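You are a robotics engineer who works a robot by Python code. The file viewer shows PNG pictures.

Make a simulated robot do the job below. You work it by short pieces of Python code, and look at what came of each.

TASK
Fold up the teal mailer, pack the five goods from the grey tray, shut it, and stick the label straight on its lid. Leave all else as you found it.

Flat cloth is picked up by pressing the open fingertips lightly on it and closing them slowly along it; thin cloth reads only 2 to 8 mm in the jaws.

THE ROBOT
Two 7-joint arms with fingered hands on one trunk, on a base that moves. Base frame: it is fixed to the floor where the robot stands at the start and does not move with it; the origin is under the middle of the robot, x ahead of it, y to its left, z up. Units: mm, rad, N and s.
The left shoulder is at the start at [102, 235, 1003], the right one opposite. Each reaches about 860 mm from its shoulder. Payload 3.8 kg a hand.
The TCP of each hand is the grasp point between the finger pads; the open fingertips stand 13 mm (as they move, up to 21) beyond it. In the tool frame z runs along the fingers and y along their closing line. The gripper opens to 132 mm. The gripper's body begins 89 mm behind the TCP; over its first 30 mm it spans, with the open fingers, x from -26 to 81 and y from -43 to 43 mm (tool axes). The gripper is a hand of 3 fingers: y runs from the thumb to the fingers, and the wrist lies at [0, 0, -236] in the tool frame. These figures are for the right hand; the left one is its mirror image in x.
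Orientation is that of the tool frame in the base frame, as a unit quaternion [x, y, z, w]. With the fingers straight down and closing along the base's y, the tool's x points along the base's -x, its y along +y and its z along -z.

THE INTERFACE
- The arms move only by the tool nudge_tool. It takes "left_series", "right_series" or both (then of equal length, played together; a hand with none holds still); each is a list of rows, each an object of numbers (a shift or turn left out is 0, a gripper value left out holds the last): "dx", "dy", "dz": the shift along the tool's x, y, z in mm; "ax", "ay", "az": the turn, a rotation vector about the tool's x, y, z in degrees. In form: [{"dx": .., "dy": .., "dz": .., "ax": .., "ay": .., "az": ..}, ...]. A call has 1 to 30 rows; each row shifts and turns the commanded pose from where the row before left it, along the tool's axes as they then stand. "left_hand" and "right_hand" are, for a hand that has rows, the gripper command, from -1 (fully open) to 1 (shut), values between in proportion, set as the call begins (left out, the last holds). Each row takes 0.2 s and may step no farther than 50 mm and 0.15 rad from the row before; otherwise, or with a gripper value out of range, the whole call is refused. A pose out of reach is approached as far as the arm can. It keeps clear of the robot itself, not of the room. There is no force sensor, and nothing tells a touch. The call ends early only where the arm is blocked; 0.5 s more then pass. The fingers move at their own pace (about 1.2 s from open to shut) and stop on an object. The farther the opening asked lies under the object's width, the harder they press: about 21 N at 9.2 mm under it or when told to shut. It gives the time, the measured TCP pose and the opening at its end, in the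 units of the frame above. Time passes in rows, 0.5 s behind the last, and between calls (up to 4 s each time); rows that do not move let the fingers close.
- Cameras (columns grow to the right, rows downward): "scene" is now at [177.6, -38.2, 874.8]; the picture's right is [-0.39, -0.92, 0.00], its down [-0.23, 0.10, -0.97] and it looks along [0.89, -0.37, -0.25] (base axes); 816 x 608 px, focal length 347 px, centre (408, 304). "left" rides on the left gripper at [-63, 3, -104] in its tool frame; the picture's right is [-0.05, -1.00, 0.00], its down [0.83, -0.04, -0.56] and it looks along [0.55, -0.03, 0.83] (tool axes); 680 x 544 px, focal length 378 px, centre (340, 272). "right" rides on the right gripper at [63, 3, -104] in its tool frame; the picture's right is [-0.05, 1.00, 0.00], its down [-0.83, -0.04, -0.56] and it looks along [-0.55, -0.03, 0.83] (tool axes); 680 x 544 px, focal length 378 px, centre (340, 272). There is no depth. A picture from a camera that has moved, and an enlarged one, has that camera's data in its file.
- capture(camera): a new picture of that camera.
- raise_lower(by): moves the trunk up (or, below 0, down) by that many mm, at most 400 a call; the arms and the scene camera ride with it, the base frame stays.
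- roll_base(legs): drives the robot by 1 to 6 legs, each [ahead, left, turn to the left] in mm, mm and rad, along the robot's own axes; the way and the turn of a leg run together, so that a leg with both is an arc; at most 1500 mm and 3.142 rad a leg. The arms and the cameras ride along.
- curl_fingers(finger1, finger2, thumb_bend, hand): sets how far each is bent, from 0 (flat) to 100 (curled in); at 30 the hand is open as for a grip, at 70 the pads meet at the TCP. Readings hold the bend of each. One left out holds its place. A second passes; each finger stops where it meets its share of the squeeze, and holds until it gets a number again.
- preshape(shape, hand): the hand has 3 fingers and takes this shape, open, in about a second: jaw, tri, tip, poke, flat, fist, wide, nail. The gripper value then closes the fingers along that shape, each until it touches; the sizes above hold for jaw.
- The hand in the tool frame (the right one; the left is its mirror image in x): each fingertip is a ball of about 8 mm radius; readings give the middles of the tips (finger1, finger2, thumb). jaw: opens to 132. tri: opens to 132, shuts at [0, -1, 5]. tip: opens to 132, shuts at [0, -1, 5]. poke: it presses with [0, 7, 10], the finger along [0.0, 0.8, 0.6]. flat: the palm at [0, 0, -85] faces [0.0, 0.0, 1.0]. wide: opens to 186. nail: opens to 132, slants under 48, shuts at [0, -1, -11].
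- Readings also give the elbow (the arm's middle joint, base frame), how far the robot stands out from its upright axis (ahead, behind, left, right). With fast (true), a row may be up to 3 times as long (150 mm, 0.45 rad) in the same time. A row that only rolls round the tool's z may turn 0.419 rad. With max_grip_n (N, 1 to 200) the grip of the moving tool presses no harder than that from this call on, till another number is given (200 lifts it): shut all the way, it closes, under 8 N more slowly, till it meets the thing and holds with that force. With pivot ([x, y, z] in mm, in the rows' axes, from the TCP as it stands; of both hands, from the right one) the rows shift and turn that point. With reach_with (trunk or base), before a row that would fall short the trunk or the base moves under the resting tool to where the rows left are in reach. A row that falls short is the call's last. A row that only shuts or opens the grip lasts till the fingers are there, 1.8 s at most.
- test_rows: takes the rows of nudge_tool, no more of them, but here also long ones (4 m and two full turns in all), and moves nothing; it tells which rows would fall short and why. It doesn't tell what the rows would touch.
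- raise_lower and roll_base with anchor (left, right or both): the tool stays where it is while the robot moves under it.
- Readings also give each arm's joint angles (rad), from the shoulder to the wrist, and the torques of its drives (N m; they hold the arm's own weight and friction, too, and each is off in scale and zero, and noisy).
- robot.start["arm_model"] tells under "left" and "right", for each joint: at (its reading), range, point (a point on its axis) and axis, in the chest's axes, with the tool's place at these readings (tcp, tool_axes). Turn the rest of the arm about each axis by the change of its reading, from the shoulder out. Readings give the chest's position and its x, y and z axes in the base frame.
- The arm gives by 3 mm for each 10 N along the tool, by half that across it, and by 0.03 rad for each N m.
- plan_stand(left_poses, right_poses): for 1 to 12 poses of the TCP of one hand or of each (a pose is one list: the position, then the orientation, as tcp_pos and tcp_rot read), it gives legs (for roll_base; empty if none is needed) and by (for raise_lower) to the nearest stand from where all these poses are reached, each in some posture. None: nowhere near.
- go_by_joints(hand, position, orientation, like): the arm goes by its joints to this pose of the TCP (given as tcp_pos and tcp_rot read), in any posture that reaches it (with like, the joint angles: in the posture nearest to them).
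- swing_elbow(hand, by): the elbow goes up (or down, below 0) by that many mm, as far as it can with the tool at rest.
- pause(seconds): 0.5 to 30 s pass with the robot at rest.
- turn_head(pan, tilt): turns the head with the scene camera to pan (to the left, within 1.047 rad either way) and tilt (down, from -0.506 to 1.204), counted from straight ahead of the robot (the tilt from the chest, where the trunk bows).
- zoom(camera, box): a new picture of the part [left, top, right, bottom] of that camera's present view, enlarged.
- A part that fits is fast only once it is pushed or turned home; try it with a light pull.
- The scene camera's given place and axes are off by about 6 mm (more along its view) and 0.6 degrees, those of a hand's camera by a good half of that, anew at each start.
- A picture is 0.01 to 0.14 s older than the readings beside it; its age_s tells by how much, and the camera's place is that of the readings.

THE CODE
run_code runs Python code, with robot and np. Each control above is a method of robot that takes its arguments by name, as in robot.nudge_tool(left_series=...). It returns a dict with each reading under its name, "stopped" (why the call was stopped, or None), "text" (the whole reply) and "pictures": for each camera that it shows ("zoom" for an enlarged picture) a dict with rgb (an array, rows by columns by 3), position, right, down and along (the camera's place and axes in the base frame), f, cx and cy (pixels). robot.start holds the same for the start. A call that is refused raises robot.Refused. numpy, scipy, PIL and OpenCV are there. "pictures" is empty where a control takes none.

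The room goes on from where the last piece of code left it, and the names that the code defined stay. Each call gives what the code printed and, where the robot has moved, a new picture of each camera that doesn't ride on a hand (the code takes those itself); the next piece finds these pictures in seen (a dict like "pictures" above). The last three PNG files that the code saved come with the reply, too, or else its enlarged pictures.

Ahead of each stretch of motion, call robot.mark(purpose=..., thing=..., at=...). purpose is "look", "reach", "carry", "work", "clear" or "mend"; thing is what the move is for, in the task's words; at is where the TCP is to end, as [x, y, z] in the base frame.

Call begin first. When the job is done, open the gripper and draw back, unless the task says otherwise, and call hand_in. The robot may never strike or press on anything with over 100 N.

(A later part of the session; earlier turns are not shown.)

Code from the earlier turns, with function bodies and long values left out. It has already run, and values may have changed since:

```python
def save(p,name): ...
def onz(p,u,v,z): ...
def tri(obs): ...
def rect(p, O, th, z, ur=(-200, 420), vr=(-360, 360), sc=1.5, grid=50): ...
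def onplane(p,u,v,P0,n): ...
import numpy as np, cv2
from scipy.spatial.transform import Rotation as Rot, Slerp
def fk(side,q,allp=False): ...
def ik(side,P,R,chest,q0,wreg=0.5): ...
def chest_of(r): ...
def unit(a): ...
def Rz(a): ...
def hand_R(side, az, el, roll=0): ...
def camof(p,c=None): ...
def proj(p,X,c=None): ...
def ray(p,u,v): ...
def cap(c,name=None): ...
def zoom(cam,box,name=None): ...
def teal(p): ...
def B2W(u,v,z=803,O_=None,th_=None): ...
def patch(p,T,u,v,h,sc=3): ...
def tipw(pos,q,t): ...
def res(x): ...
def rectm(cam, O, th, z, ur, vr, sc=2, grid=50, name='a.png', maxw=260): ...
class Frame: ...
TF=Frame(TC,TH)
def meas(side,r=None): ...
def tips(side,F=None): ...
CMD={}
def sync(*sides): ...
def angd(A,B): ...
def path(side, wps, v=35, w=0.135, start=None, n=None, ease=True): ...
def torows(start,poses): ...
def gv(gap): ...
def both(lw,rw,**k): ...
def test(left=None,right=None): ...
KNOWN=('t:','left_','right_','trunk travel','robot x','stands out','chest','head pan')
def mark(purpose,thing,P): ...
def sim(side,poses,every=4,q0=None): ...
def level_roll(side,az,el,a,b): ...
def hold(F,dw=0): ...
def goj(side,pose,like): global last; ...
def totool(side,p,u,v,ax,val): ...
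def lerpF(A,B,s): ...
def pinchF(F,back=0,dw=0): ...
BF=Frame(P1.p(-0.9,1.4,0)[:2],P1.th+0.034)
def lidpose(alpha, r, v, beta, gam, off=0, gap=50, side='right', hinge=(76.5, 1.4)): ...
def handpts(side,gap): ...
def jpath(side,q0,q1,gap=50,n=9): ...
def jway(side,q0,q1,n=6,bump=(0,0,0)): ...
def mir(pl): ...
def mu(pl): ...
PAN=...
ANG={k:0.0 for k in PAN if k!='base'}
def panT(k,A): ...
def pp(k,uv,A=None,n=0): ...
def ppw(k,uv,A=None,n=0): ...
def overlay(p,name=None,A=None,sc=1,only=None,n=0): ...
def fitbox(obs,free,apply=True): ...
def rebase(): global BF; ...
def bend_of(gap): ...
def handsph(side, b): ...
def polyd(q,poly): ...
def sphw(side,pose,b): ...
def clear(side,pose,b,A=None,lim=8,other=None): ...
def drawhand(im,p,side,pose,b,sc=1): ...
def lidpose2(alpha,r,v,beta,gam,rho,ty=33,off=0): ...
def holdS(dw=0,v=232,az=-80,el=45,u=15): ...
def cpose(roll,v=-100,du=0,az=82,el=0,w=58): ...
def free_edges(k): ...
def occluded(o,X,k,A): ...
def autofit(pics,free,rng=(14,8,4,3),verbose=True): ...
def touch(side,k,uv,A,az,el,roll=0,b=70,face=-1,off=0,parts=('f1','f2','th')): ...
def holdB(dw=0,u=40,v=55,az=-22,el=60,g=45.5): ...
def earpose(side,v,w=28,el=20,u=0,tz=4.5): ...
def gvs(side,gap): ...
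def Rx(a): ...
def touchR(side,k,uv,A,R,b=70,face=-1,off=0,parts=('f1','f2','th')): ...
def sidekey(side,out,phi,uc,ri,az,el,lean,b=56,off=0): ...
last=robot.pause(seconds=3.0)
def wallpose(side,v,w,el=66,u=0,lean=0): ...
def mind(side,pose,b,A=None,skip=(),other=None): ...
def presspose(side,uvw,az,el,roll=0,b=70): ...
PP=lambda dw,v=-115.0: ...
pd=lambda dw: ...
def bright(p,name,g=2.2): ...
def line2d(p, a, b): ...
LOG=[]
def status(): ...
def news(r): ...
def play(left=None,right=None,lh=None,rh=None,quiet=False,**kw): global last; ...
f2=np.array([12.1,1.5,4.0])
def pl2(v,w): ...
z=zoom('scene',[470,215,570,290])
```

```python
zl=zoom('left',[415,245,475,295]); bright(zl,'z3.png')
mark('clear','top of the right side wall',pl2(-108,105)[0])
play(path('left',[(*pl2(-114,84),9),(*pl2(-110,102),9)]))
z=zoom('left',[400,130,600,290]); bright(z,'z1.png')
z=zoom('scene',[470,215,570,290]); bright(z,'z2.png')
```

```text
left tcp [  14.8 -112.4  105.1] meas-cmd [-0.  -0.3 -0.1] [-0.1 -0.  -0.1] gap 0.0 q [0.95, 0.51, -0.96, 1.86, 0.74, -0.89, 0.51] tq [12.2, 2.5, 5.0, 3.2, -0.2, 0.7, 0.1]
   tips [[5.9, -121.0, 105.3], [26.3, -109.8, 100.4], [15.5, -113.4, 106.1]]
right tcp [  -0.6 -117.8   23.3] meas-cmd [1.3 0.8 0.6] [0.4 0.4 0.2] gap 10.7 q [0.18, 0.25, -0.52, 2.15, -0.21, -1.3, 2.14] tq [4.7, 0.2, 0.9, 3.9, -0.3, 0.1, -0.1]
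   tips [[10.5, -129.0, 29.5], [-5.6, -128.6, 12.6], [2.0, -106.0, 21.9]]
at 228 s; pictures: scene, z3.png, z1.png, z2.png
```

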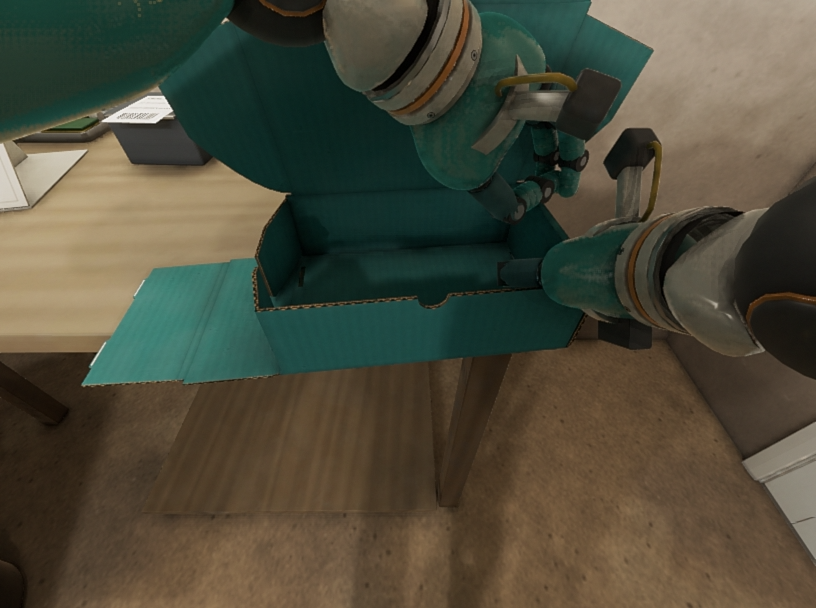

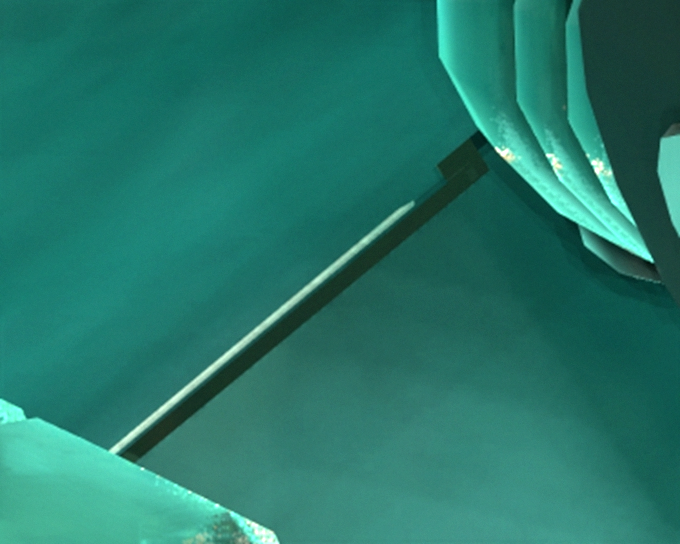

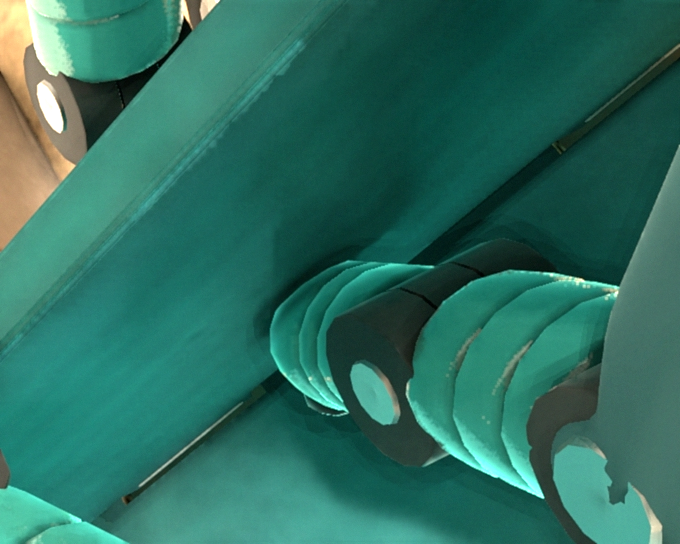

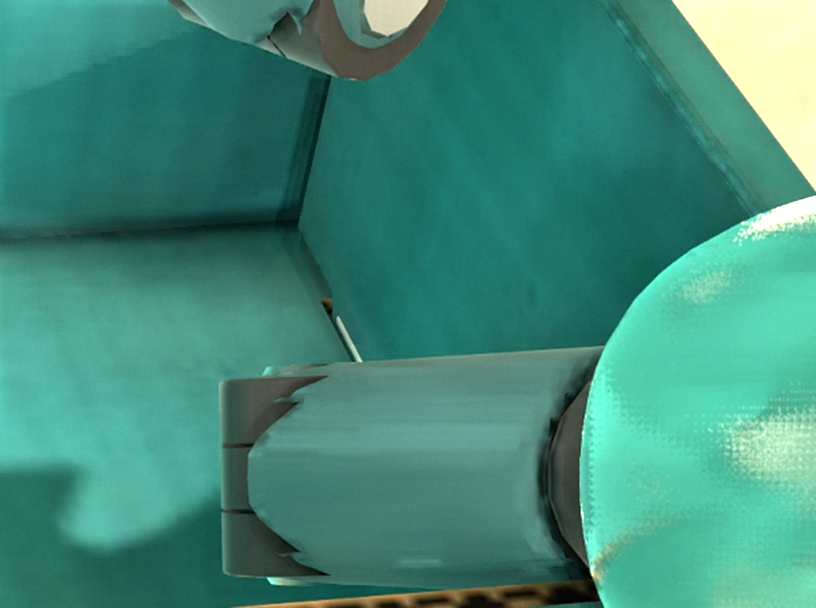

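```python
import inspect
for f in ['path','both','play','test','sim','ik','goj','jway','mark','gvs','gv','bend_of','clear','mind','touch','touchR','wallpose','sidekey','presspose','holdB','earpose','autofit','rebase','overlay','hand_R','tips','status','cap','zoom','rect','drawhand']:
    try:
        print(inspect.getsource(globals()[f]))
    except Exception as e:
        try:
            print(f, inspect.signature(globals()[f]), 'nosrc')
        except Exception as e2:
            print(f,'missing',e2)
print(ANG)
status()
```

```text
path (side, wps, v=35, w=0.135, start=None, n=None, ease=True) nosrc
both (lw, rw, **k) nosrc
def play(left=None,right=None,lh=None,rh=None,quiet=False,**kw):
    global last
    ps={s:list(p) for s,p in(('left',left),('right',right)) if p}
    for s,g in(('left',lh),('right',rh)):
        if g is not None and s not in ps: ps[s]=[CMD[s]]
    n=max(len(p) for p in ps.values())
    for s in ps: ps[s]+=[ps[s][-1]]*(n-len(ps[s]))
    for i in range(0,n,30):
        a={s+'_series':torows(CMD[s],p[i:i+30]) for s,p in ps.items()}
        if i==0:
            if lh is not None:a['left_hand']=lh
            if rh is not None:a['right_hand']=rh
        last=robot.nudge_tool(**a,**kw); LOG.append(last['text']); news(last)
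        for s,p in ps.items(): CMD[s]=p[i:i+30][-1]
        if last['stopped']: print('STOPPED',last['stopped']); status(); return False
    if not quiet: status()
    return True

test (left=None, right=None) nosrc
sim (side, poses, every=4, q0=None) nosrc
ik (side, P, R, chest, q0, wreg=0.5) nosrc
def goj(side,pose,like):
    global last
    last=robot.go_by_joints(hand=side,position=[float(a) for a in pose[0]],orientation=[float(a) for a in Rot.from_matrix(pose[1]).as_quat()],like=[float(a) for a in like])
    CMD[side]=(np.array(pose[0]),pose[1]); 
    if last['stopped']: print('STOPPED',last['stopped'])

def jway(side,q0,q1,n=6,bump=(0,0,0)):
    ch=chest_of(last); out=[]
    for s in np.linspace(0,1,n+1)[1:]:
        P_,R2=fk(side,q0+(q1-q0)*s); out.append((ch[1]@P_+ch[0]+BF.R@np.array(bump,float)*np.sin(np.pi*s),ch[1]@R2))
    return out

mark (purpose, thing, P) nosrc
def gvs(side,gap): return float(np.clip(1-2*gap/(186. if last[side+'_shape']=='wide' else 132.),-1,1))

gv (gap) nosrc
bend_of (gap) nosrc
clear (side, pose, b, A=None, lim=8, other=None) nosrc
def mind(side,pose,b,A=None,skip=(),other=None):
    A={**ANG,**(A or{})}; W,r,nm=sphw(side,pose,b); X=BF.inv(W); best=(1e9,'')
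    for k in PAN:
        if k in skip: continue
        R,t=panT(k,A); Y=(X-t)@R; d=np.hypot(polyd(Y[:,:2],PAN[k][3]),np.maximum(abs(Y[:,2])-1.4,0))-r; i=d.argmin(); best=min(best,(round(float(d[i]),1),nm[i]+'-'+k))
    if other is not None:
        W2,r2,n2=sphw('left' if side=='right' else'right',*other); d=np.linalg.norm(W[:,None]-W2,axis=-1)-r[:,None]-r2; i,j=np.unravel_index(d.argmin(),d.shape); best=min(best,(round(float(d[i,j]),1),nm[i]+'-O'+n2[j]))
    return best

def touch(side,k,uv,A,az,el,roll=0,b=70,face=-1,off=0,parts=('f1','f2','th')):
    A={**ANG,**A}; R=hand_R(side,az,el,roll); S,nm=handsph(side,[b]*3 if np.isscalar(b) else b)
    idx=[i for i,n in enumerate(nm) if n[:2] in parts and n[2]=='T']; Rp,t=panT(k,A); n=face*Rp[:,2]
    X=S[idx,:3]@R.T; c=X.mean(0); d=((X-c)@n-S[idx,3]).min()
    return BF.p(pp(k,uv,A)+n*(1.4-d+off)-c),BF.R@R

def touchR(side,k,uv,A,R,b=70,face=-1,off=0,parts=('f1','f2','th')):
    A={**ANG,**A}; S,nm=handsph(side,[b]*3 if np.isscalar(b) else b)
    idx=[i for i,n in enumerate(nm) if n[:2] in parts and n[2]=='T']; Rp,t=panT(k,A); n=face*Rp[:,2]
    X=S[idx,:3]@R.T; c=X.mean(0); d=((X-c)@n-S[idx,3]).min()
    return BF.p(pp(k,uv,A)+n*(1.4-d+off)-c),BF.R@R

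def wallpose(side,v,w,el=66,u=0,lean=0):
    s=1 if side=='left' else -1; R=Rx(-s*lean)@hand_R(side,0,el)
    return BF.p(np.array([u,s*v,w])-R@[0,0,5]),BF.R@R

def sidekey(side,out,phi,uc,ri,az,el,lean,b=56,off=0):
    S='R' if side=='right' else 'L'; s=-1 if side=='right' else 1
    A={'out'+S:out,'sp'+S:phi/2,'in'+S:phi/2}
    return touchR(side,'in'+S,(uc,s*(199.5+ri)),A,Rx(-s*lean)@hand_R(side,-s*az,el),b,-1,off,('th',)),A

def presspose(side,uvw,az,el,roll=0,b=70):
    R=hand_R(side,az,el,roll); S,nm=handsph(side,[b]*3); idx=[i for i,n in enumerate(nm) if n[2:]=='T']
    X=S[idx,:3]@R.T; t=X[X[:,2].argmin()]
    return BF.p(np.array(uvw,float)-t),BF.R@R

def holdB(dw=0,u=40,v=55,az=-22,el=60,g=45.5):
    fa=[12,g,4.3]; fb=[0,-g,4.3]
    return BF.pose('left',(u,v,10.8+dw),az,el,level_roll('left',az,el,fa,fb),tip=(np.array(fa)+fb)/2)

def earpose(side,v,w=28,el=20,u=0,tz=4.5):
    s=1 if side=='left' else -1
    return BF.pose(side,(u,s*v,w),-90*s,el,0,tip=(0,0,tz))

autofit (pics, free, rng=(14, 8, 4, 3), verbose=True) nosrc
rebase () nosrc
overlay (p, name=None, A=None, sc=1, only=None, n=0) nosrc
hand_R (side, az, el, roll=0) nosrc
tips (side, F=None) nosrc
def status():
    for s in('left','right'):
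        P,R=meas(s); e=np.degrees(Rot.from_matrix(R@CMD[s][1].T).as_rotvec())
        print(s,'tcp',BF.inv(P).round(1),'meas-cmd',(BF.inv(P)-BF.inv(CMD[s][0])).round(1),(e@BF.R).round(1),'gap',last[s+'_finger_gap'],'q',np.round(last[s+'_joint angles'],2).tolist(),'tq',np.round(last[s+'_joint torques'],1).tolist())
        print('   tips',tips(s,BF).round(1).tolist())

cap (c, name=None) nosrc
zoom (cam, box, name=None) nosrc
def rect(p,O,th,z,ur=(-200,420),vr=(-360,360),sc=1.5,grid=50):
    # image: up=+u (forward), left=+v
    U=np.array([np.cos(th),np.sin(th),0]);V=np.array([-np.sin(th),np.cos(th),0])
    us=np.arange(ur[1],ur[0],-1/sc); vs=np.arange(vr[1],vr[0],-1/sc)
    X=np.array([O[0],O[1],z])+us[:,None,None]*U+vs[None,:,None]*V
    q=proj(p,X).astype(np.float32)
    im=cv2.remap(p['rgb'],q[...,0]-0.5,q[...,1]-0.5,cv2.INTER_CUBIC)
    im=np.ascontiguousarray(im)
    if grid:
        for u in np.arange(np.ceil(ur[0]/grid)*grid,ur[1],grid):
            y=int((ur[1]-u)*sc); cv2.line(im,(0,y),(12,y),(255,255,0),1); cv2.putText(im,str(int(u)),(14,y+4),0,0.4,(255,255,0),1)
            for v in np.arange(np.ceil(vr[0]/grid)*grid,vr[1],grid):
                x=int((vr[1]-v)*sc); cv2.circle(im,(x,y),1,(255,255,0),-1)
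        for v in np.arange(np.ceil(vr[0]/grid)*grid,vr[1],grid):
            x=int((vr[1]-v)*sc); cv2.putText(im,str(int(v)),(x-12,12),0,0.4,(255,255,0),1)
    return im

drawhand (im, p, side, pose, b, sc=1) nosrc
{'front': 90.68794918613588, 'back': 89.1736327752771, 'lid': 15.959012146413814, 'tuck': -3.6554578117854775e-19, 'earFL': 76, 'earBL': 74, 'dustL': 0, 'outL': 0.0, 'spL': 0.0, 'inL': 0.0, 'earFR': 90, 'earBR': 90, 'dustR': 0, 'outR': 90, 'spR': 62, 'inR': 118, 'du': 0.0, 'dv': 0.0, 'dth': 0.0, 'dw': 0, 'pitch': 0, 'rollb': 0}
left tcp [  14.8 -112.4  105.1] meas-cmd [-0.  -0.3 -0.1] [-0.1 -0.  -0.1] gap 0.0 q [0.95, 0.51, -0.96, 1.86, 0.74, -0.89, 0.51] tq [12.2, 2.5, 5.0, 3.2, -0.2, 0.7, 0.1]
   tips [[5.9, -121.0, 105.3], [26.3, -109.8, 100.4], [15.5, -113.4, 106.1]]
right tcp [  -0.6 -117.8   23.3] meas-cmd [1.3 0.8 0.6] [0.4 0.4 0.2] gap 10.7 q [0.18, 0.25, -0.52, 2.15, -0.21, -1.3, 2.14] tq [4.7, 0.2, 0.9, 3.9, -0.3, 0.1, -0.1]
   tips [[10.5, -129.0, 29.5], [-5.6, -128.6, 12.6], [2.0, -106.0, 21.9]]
at 228 s; pictures: none, as the robot has not moved
```

```python
ps=cap('scene','s.png'); pl=cap('left','l.png'); pr=cap('right','r.png')
print(PAN.keys()); 
for k in PAN: print(k,PAN[k][0],PAN[k][1],PAN[k][2] if len(PAN[k])>2 else None)
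print(BF.O if hasattr(BF,'O') else vars(BF))
print(last.keys())
```

```text
dict_keys(['base', 'front', 'back', 'lid', 'tuck', 'earFL', 'earBL', 'dustL', 'outL', 'spL', 'inL', 'earFR', 'earBR', 'dustR', 'outR', 'spR', 'inR'])
base None None None
front base (-76.5, 0) (0, 1)
back base (76.5, 0) (0, -1)
lid back (149.7, 0) (0, -1)
tuck lid (299.3, 0) (0, -1)
earFL front (0, 117.3) (1, 0)
earBL back (0, 117.3) (1, 0)
dustL lid (0, 110) (1, 0)
outL base (0, 120.2) (1, 0)
spL outL (0, 193.3) (1, 0)
inL spL (0, 199.5) (1, 0)
earFR front (0, -117.3) (-1, 0)
earBR back (0, -117.3) (-1, 0)
dustR lid (0, -110) (-1, 0)
outR base (0, -120.2) (-1, 0)
spR outR (0, -193.3) (-1, 0)
inR spR (0, -199.5) (-1, 0)
[ 375.1 -259.5  801. ]
dict_keys(['stopped', 'text', 't', 'left_tcp_pos', 'left_tcp_rot', 'left_finger_gap', 'left_shape', 'left_bend', 'left_fingertips', 'left_joint angles', 'left_joint torques', 'left_elbow', 'right_tcp_pos', 'right_tcp_rot', 'right_finger_gap', 'right_shape', 'right_bend', 'right_fingertips', 'right_joint angles', 'right_joint torques', 'right_elbow', "left joints allow a turn about the tool's z of", 'trunk travel left (down, up)', 'robot x, y, heading', 'stands out', 'chest position', 'chest axes', 'head pan, tilt', 'pictures'])
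at 232 s; pictures: s.png, l.png, r.png
```

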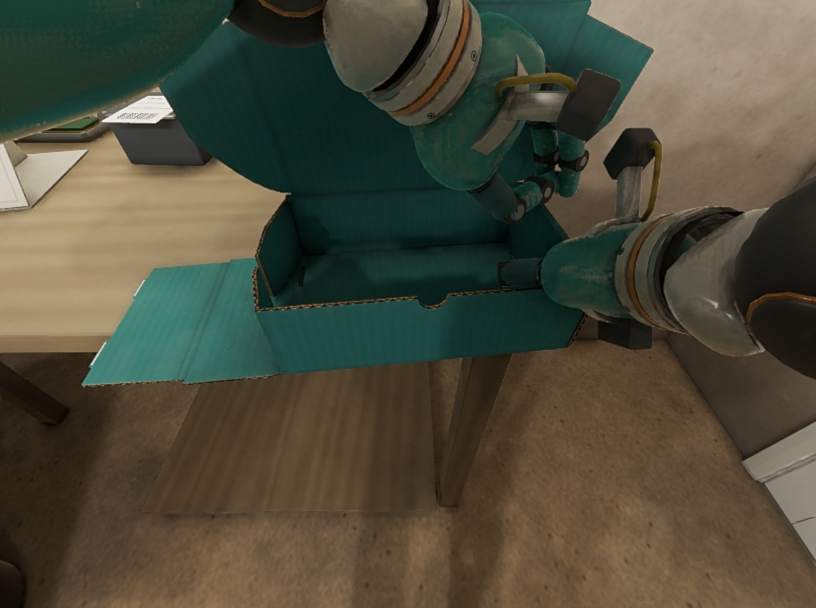

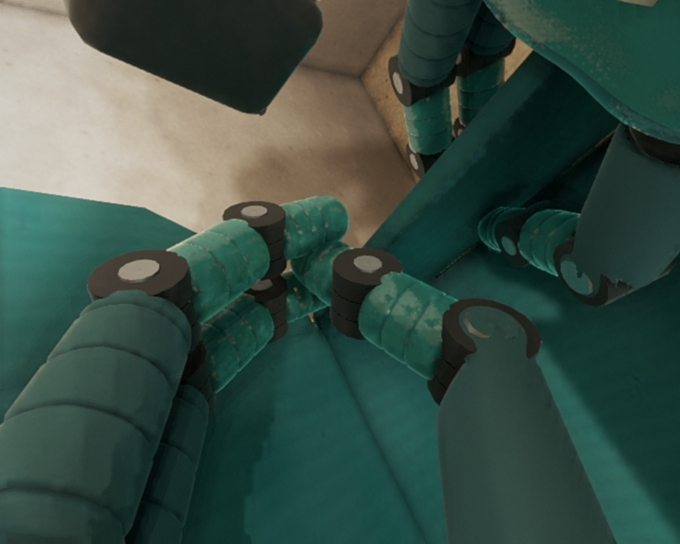

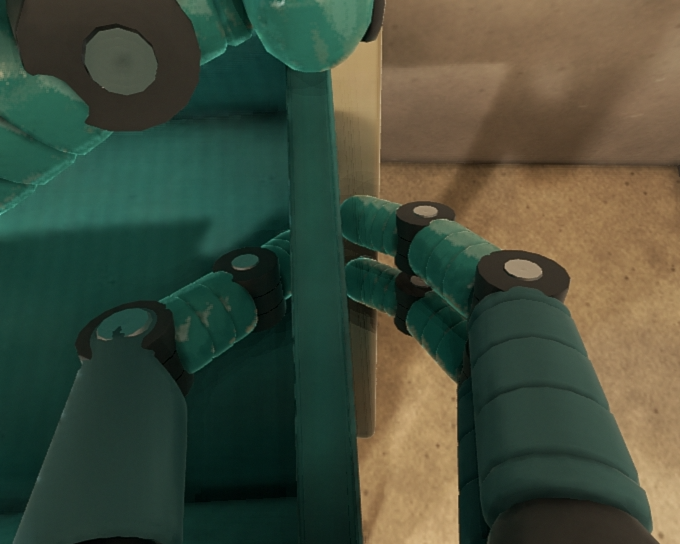

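```python
z0=zoom('left',[380,160,560,304]); bright(z0,'a.png')
mark('work','teal mailer: check that the right wall is locked',CMD['right'][0])
play(right=[CMD['right']]*5,rh=gvs('right',36),max_grip_n=200)
z1=zoom('left',[380,160,560,304]); bright(z1,'b.png'); pr=cap('right','r.png')
```

```text
left tcp [  13.9 -113.2  104. ] meas-cmd [-0.9 -1.  -1.2] [ 0.   0.  -0.1] gap 0.0 q [0.95, 0.51, -0.96, 1.86, 0.74, -0.89, 0.51] tq [12.6, 2.6, 5.2, 3.2, -0.1, 0.6, 0.1]
   tips [[5.7, -122.7, 103.9], [25.6, -110.8, 99.7], [14.6, -114.1, 105.0]]
right tcp [  -1.  -118.    22.8] meas-cmd [0.9 0.6 0.1] [0.5 0.2 0. ] gap 36.1 q [0.18, 0.25, -0.52, 2.15, -0.21, -1.3, 2.14] tq [4.6, 0.5, 1.1, 3.9, -0.2, 0.2, -0.1]
   tips [[9.7, -143.5, 28.6], [-5.2, -143.4, 9.9], [3.4, -90.7, 20.5]]
at 238 s; pictures: scene, a.png, b.png, r.png
```

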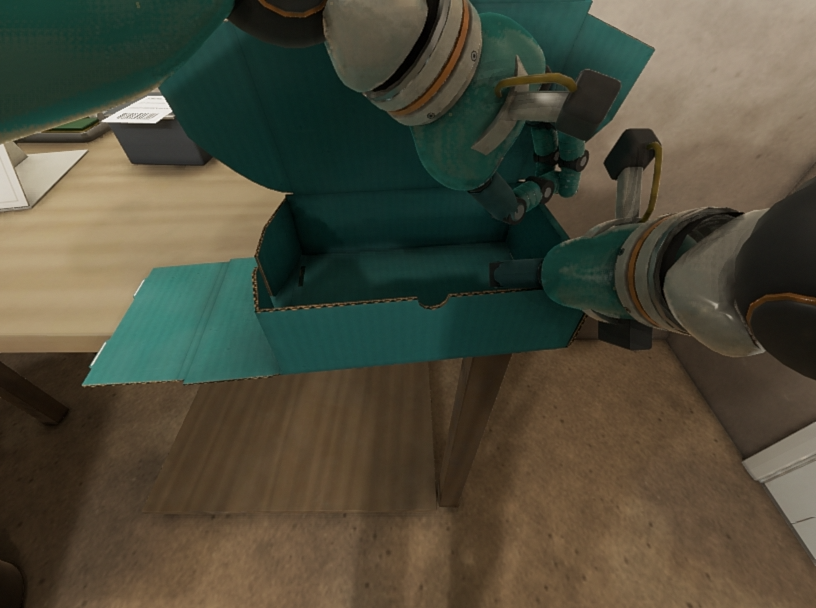

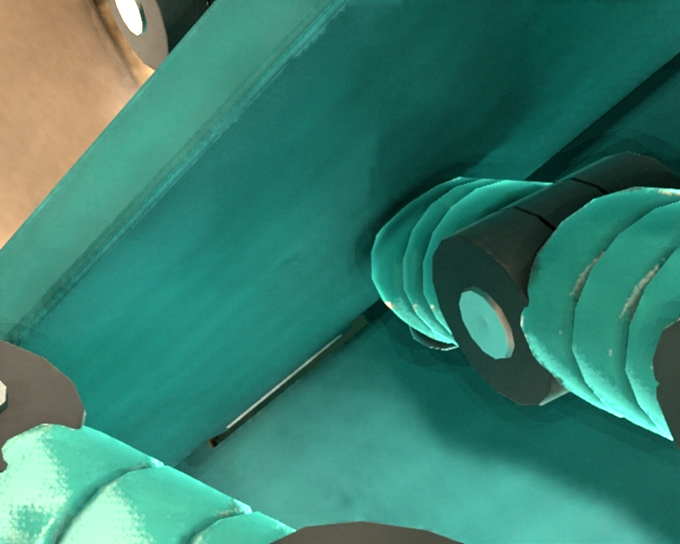

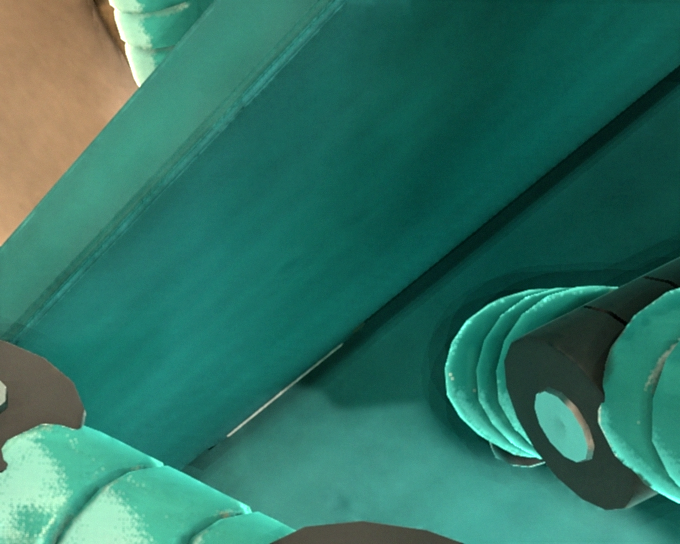

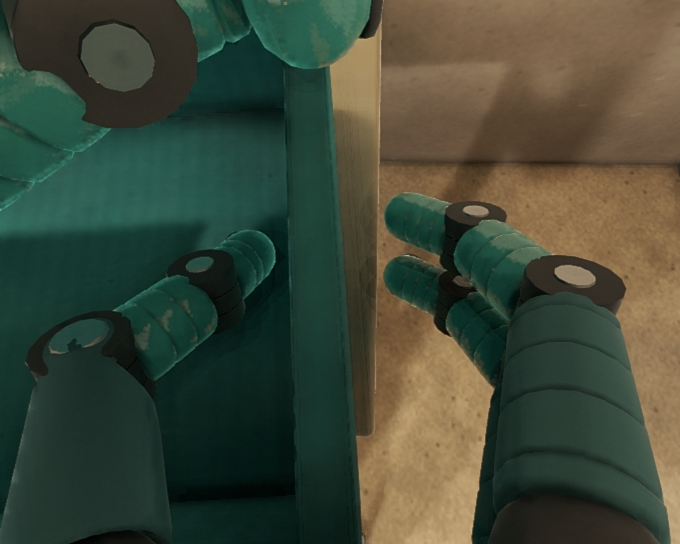

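```python
pl=cap('left')
for u in (56,25,-25,-56):
    print(u,proj(pl,BF.p(np.array([u,-112.,2.8]))).round(0))
z1=zoom('left',[490,110,640,230]); bright(z1,'a.png')
z2=zoom('left',[415,225,495,289]); bright(z2,'b.png')
print(BF.inv(camof(pl)[0]) if isinstance(camof(pl),tuple) else camof(pl))
```

```text
56 [440. 272.]
25 [481. 238.]
-25 [572. 163.]
-56 [654.  96.]
[-65.5 -67.  173.9]
at 241 s; pictures: a.png, b.png
```

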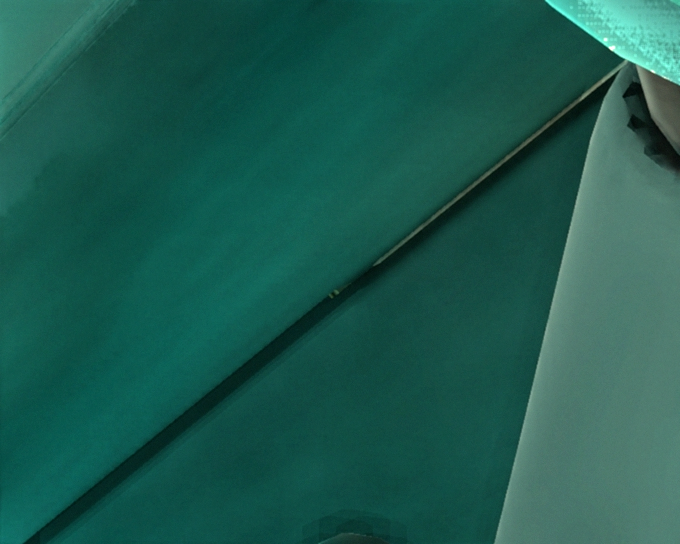

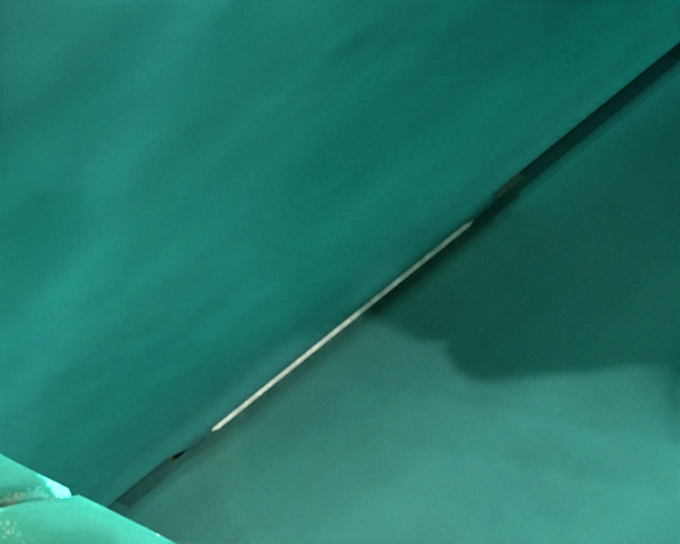

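```python
ps=cap('scene')
for u in (56,25,-25,-56):
    print(u,proj(ps,BF.p(np.array([u,-112.,2.8]))).round(0))
z1=zoom('scene',[470,200,590,290]); bright(z1,'a.png')
ANG['spR']=90;ANG['inR']=90
overlay(ps,'b.png',sc=1.5)
overlay(pl,'c.png',sc=1.5)
```

```text
56 [510. 253.]
25 [519. 271.]
-25 [537. 304.]
-56 [550. 329.]
at 244 s; pictures: a.png, b.png, c.png
```

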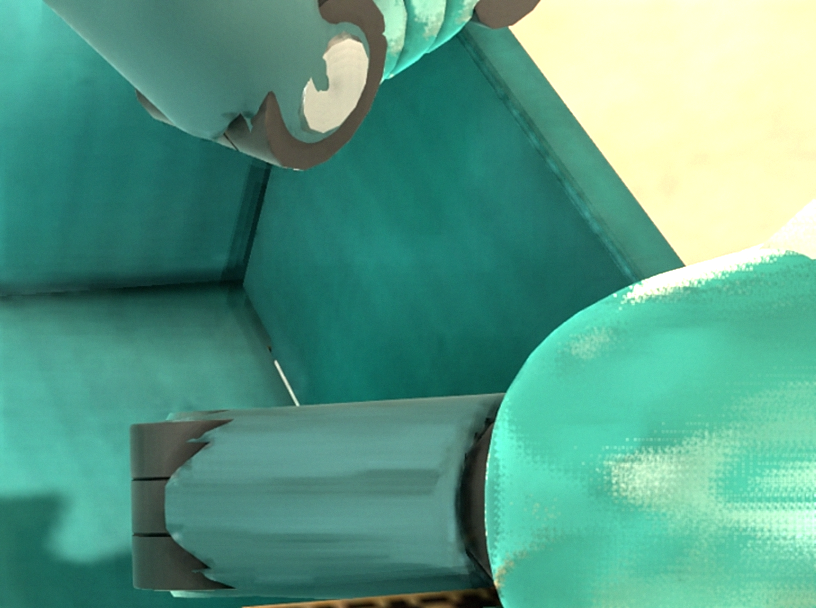

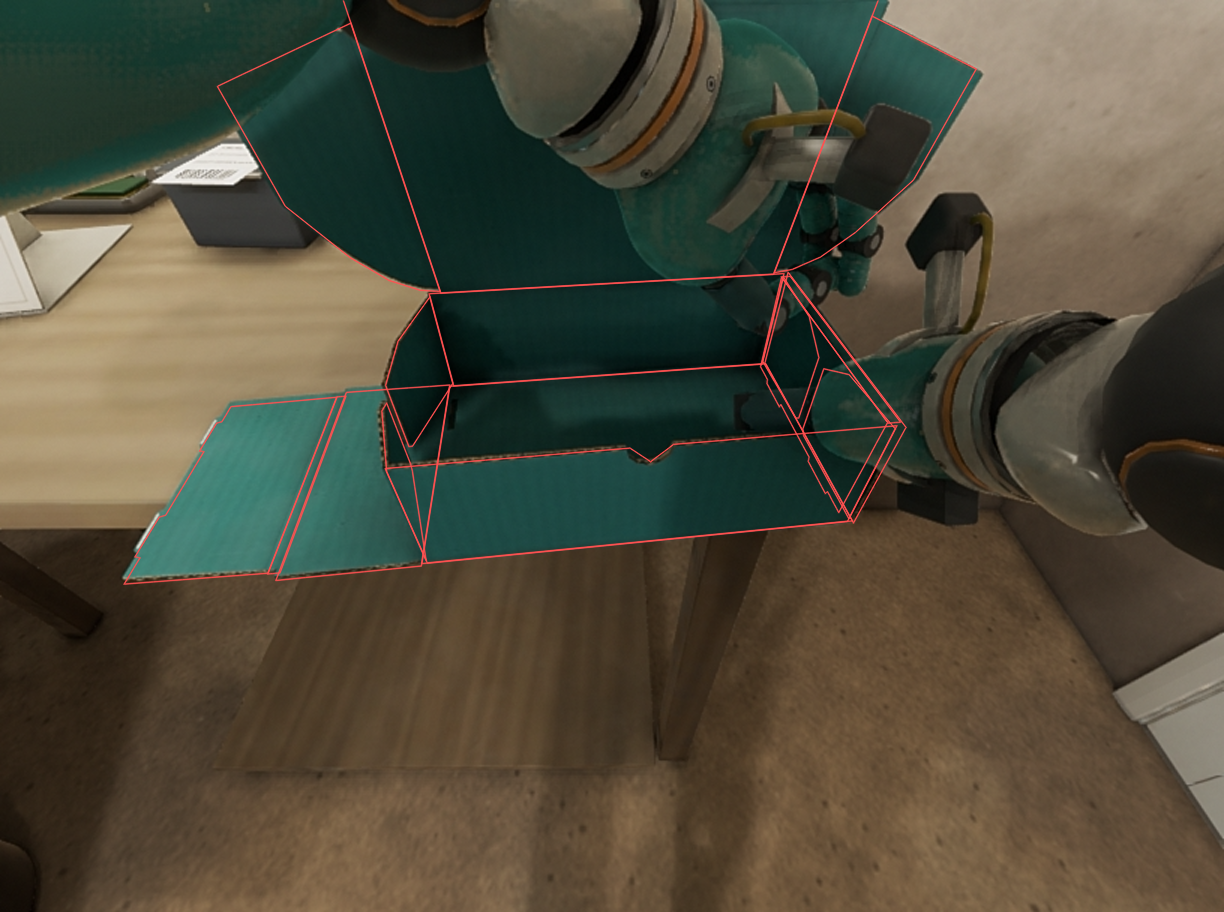

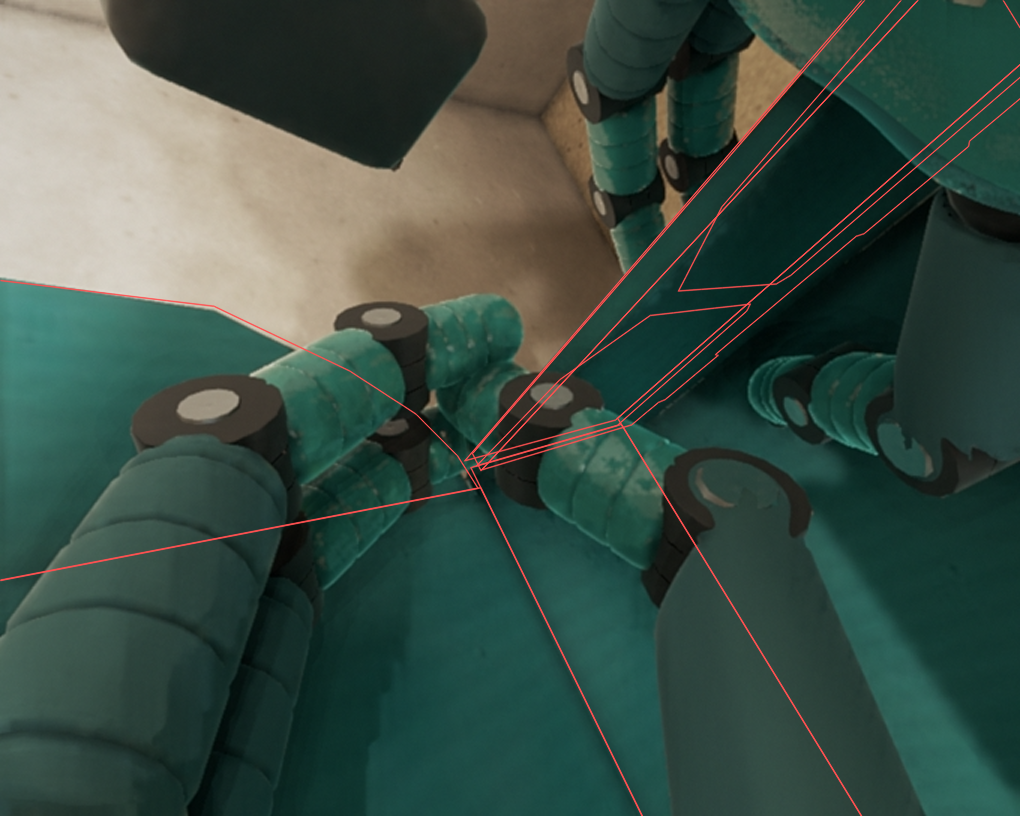

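```python
print(PAN['dustL'][3]); print(PAN['inL'][3]); print(PAN['earBL'][3]); print(PAN['tuck'][3])
r=autofit([ps,pl],['lid','back','front','earFL','earBL','du','dv','dth'])
print(r, ANG)
def tabclear(side,pose,b):
    W,r,nm=sphw(side,pose,b); X=TF.inv(W)
    d=np.linalg.norm(np.stack([np.maximum(-X[:,0],0),np.maximum(-X[:,1],0),np.maximum(X[:,2],0)+np.maximum(-32-X[:,2],0)],1),axis=1)-r
    i=d.argmin(); return round(float(d[i]),1),nm[i]
print(TF.inv(BF.p(np.array([0.,0,0]))), TF.inv(BF.p(np.array([-75.,244,0]))))
pA=touch('left','lid',(280,-55),{'lid':16},-35,10,30,70,+1,12)
pB=touch('left','lid',(280,-55),{'lid':0},-35,10,30,70,+1,0)
print(BF.inv(pA[0]),BF.inv(pB[0]))
P=path('left',[(BF.p(np.array([-10.,-85,150])),BF.R@hand_R('left',-52,24,55)),pA,pB])
for p in P: print(BF.inv(p[0]).round(0),mind('left',p,70,other=(CMD['right'],66)))
sim('left',P)
```

```text
[(151, 110), (153, 122), (162, 138), (180, 154), (214, 173.5), (270.5, 173.5), (292, 110)]
[(-73, 199.5), (73, 199.5), (71, 271), (55, 271), (54, 274), (27, 274), (26, 271), (-26, 271), (-27, 274), (-54, 274), (-55, 271), (-71, 271)]
[(79, 117.3), (147.5, 117.3), (144.5, 165), (131, 189.5), (83, 189.5), (80, 186)]
[(299.3, -105.5), (346, -105.5), (361, -99), (366.5, -85), (366.5, 85), (361, 99), (346, 105.5), (299.3, 105.5)]
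lid=16.1(0.8) back=89.5(0.6) front=89.1(0.3) earFL=75.5(0.5) earBL=73.4(0.4) du=2.6(0.4) dv=0.0(0.3) dth=0.1(0.1) n 142 med 0.45
None {'front': 89.05519272163835, 'back': 89.4739893038671, 'lid': 16.05107216111057, 'tuck': -3.6554578117854775e-19, 'earFL': 75.47001161714239, 'earBL': 73.36352367454288, 'dustL': 0, 'outL': 0.0, 'spL': 0.0, 'inL': 0.0, 'earFR': 90, 'earBR': 90, 'dustR': 0, 'outR': 90, 'spR': 90, 'inR': 90, 'du': 2.612086944697843, 'dv': 0.01758030051807847, 'dth': 0.09208804618289199, 'dw': 0, 'pitch': 0, 'rollb': 0}
[ 44.6 131.5   0. ] [-58.9 364.8   0. ]
[ 13.8 -53.3 193. ] [ 60.2 -53.2 204.8]
[  10. -110.  110.] (16.6, 'thT-spR')
[   2. -104.  120.] (23.5, 'thP-OthP')
[ -4. -98. 129.] (19.1, 'thP-Opalm')
[ -8. -93. 138.] (17.1, 'thP-Opalm')
[-10. -87. 147.] (18.6, 'thP-Opalm')
[-10. -80. 157.] (22.6, 'thP-Opalm')
[ -8. -72. 166.] (27.7, 'thP-Opalm')
[ -4. -64. 175.] (33.2, 'f2M-lid')
[  3. -57. 183.] (25.3, 'f2T-lid')
[ 13. -54. 192.] (13.4, 'f1T-lid')
[ 40. -53. 201.] (-9.5, 'f1M-tuck')
[ 60. -53. 205.] (-11.0, 'f2P-tuck')
0 [0.91, 0.5, -0.93, 1.9, 0.68, -0.91, 0.58] err 0.0 elbow [-133.  353.  189.] wrist [-67.  67. 247.]
4 [0.59, 0.34, -0.76, 2.14, 0.23, -1.06, 0.99] err 0.0 elbow [-217.  340.  110.] wrist [-139.   85.  246.]
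8 [0.31, 0.11, -0.65, 2.22, -0.13, -0.97, 1.25] err 0.0 elbow [-312.  294.   65.] wrist [-175.   89.  235.]
11 [0.4, 0.04, -0.53, 2.1, -0.13, -0.92, 1.32] err 0.0 elbow [-288.  266.   73.] wrist [-130.   80.  246.]
at 244 s; pictures: none, as the robot has not moved
```

```python
rebase()
pA=touch('left','lid',(280,-55),{'lid':16},-35,10,30,70,+1,12)
pB=touch('left','lid',(280,-55),{'lid':-3},-35,10,30,70,+1,0)
P1=path('left',[(BF.p(np.array([-10.,-85,150])),BF.R@hand_R('left',-52,24,55)),pA],v=20)
P2=path('left',[pB],v=12,start=pA)
print(len(P1),len(P2),mind('left',pB,70,{'lid':-3}))
mark('work','teal mailer: open the lid back upright',pB[0])
play(left=P1+P2+[pB]*3,right=[CMD['right']],rh=1,max_grip_n=200)
ps=cap('scene'); pl=cap('left','l.png'); pr=cap('right','r.png')
ANG['lid']=-2
autofit([ps,pl],['lid','back','front','du','dv','dth'])
overlay(ps,'b.png',sc=1.3)
```

```text
11 6 (0.0, 'f2T-lid')
left tcp [ 63.4 -53.9 205.9] meas-cmd [-0.6 -0.5  0.6] [-0.2  0.   0. ] gap 0.0 q [0.42, 0.06, -0.53, 2.09, -0.12, -0.92, 1.34] tq [8.9, -2.4, 0.8, 5.0, -0.2, 0.8, 0.1]
   tips [[65.9, -61.6, 215.5], [69.1, -50.2, 195.2], [64.5, -53.1, 206.6]]
right tcp [  -3.4 -119.1   21.9] meas-cmd [ 1.3 -0.5 -0.8] [ 0.5  0.6 -0.1] gap 5.9 q [0.18, 0.25, -0.52, 2.15, -0.21, -1.3, 2.14] tq [4.7, 0.0, 0.5, 3.9, -0.3, 0.2, -0.1]
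   tips [[7.9, -128.1, 28.4], [-9.0, -129.0, 10.4], [0.4, -107.7, 19.0]]
lid=8.3(0.6) back=83.3(0.6) front=89.3(0.3) du=0.1(0.4) dv=-0.8(0.2) dth=-0.0(0.1) n 146 med 0.45
at 251 s; pictures: scene, l.png, r.png, b.png
```

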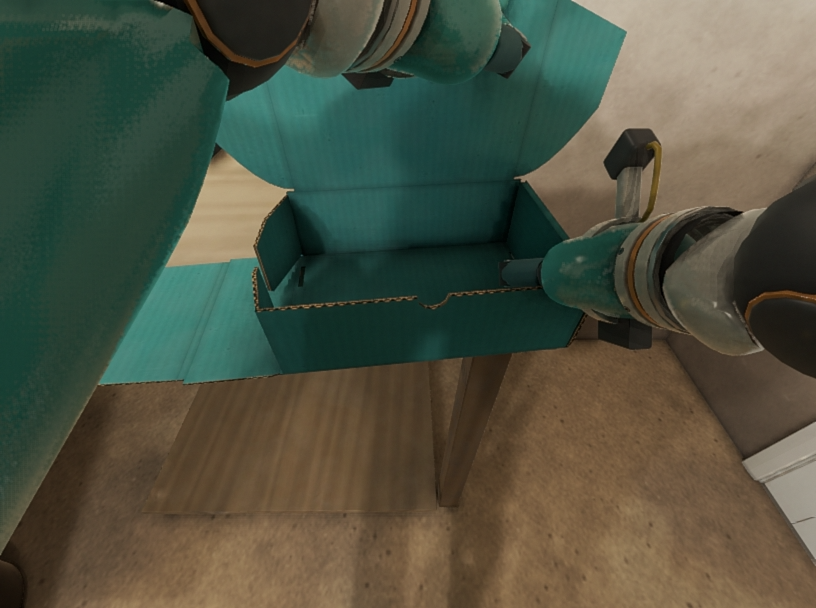

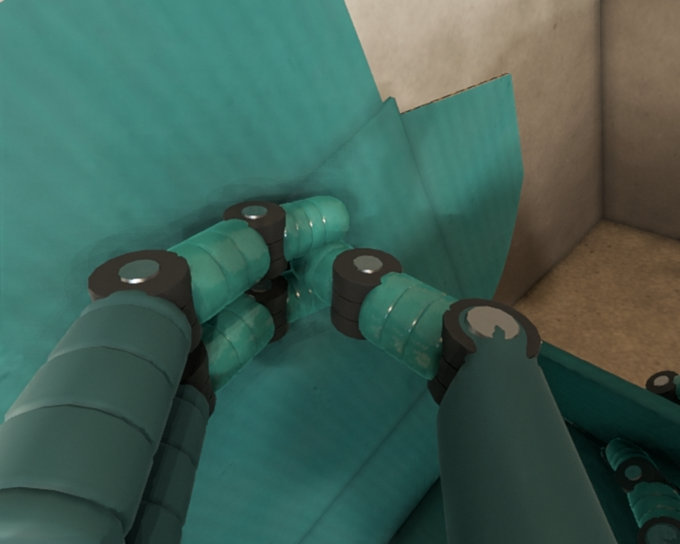

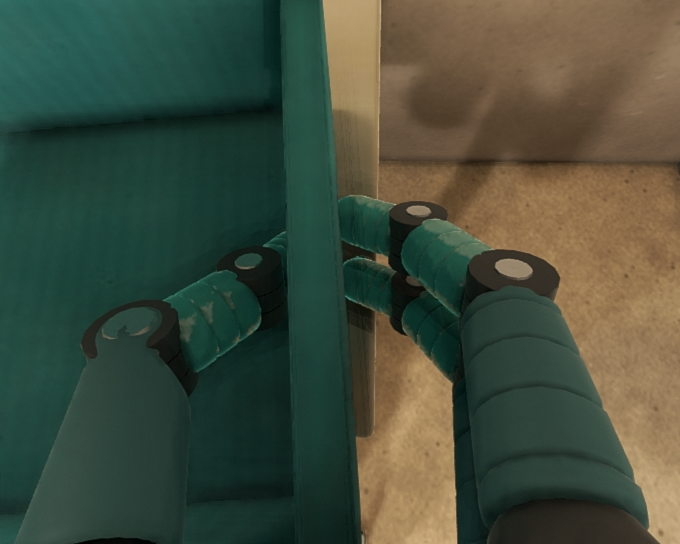

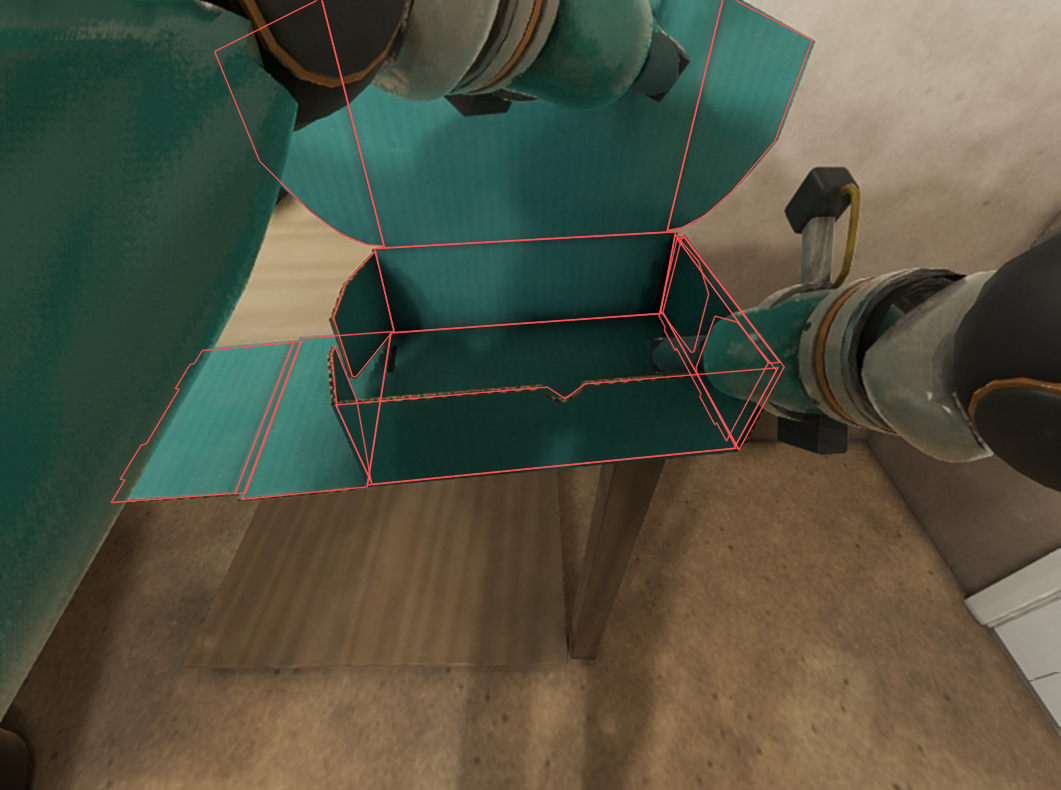

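```python
pC=touch('left','lid',(280,-55),{'lid':-10,'back':83},-35,8,30,70,+1,0)
print(BF.inv(pC[0]))
mark('work','teal mailer: open the lid back upright',pC[0])
play(left=path('left',[pC],v=9)+[pC]*3)
ps=cap('scene'); pl=cap('left','l.png'); pr=cap('right','r.png')
ANG['lid']=-8
autofit([ps,pl],['lid','back','front','du','dv','dth'])
overlay(ps,'b.png',sc=1.3)
```

```text
[101.3 -54.2 203. ]
left tcp [101.9 -54.3 202.7] meas-cmd [ 0.5 -0.1 -0.3] [0.1 0.  0. ] gap 0.0 q [0.48, 0.08, -0.49, 1.96, -0.08, -0.81, 1.35] tq [9.1, -0.8, 1.0, 5.0, -0.3, 0.6, 0.1]
   tips [[103.3, -62.4, 212.5], [107.6, -50.5, 192.1], [102.9, -53.5, 203.4]]
right tcp [  -3.3 -119.    21.8] meas-cmd [ 1.4 -0.5 -0.9] [ 0.5  0.6 -0.1] gap 6.0 q [0.18, 0.25, -0.52, 2.15, -0.21, -1.31, 2.14] tq [4.1, 0.2, 0.4, 4.1, -0.2, 0.3, -0.2]
   tips [[8.0, -128.1, 28.3], [-8.9, -129.0, 10.3], [0.5, -107.7, 18.9]]
lid=-9.8(0.6) back=83.2(0.6) front=89.4(0.3) du=0.2(0.4) dv=-0.6(0.2) dth=-0.0(0.1) n 144 med 0.48
at 255 s; pictures: scene, l.png, r.png, b.png
```

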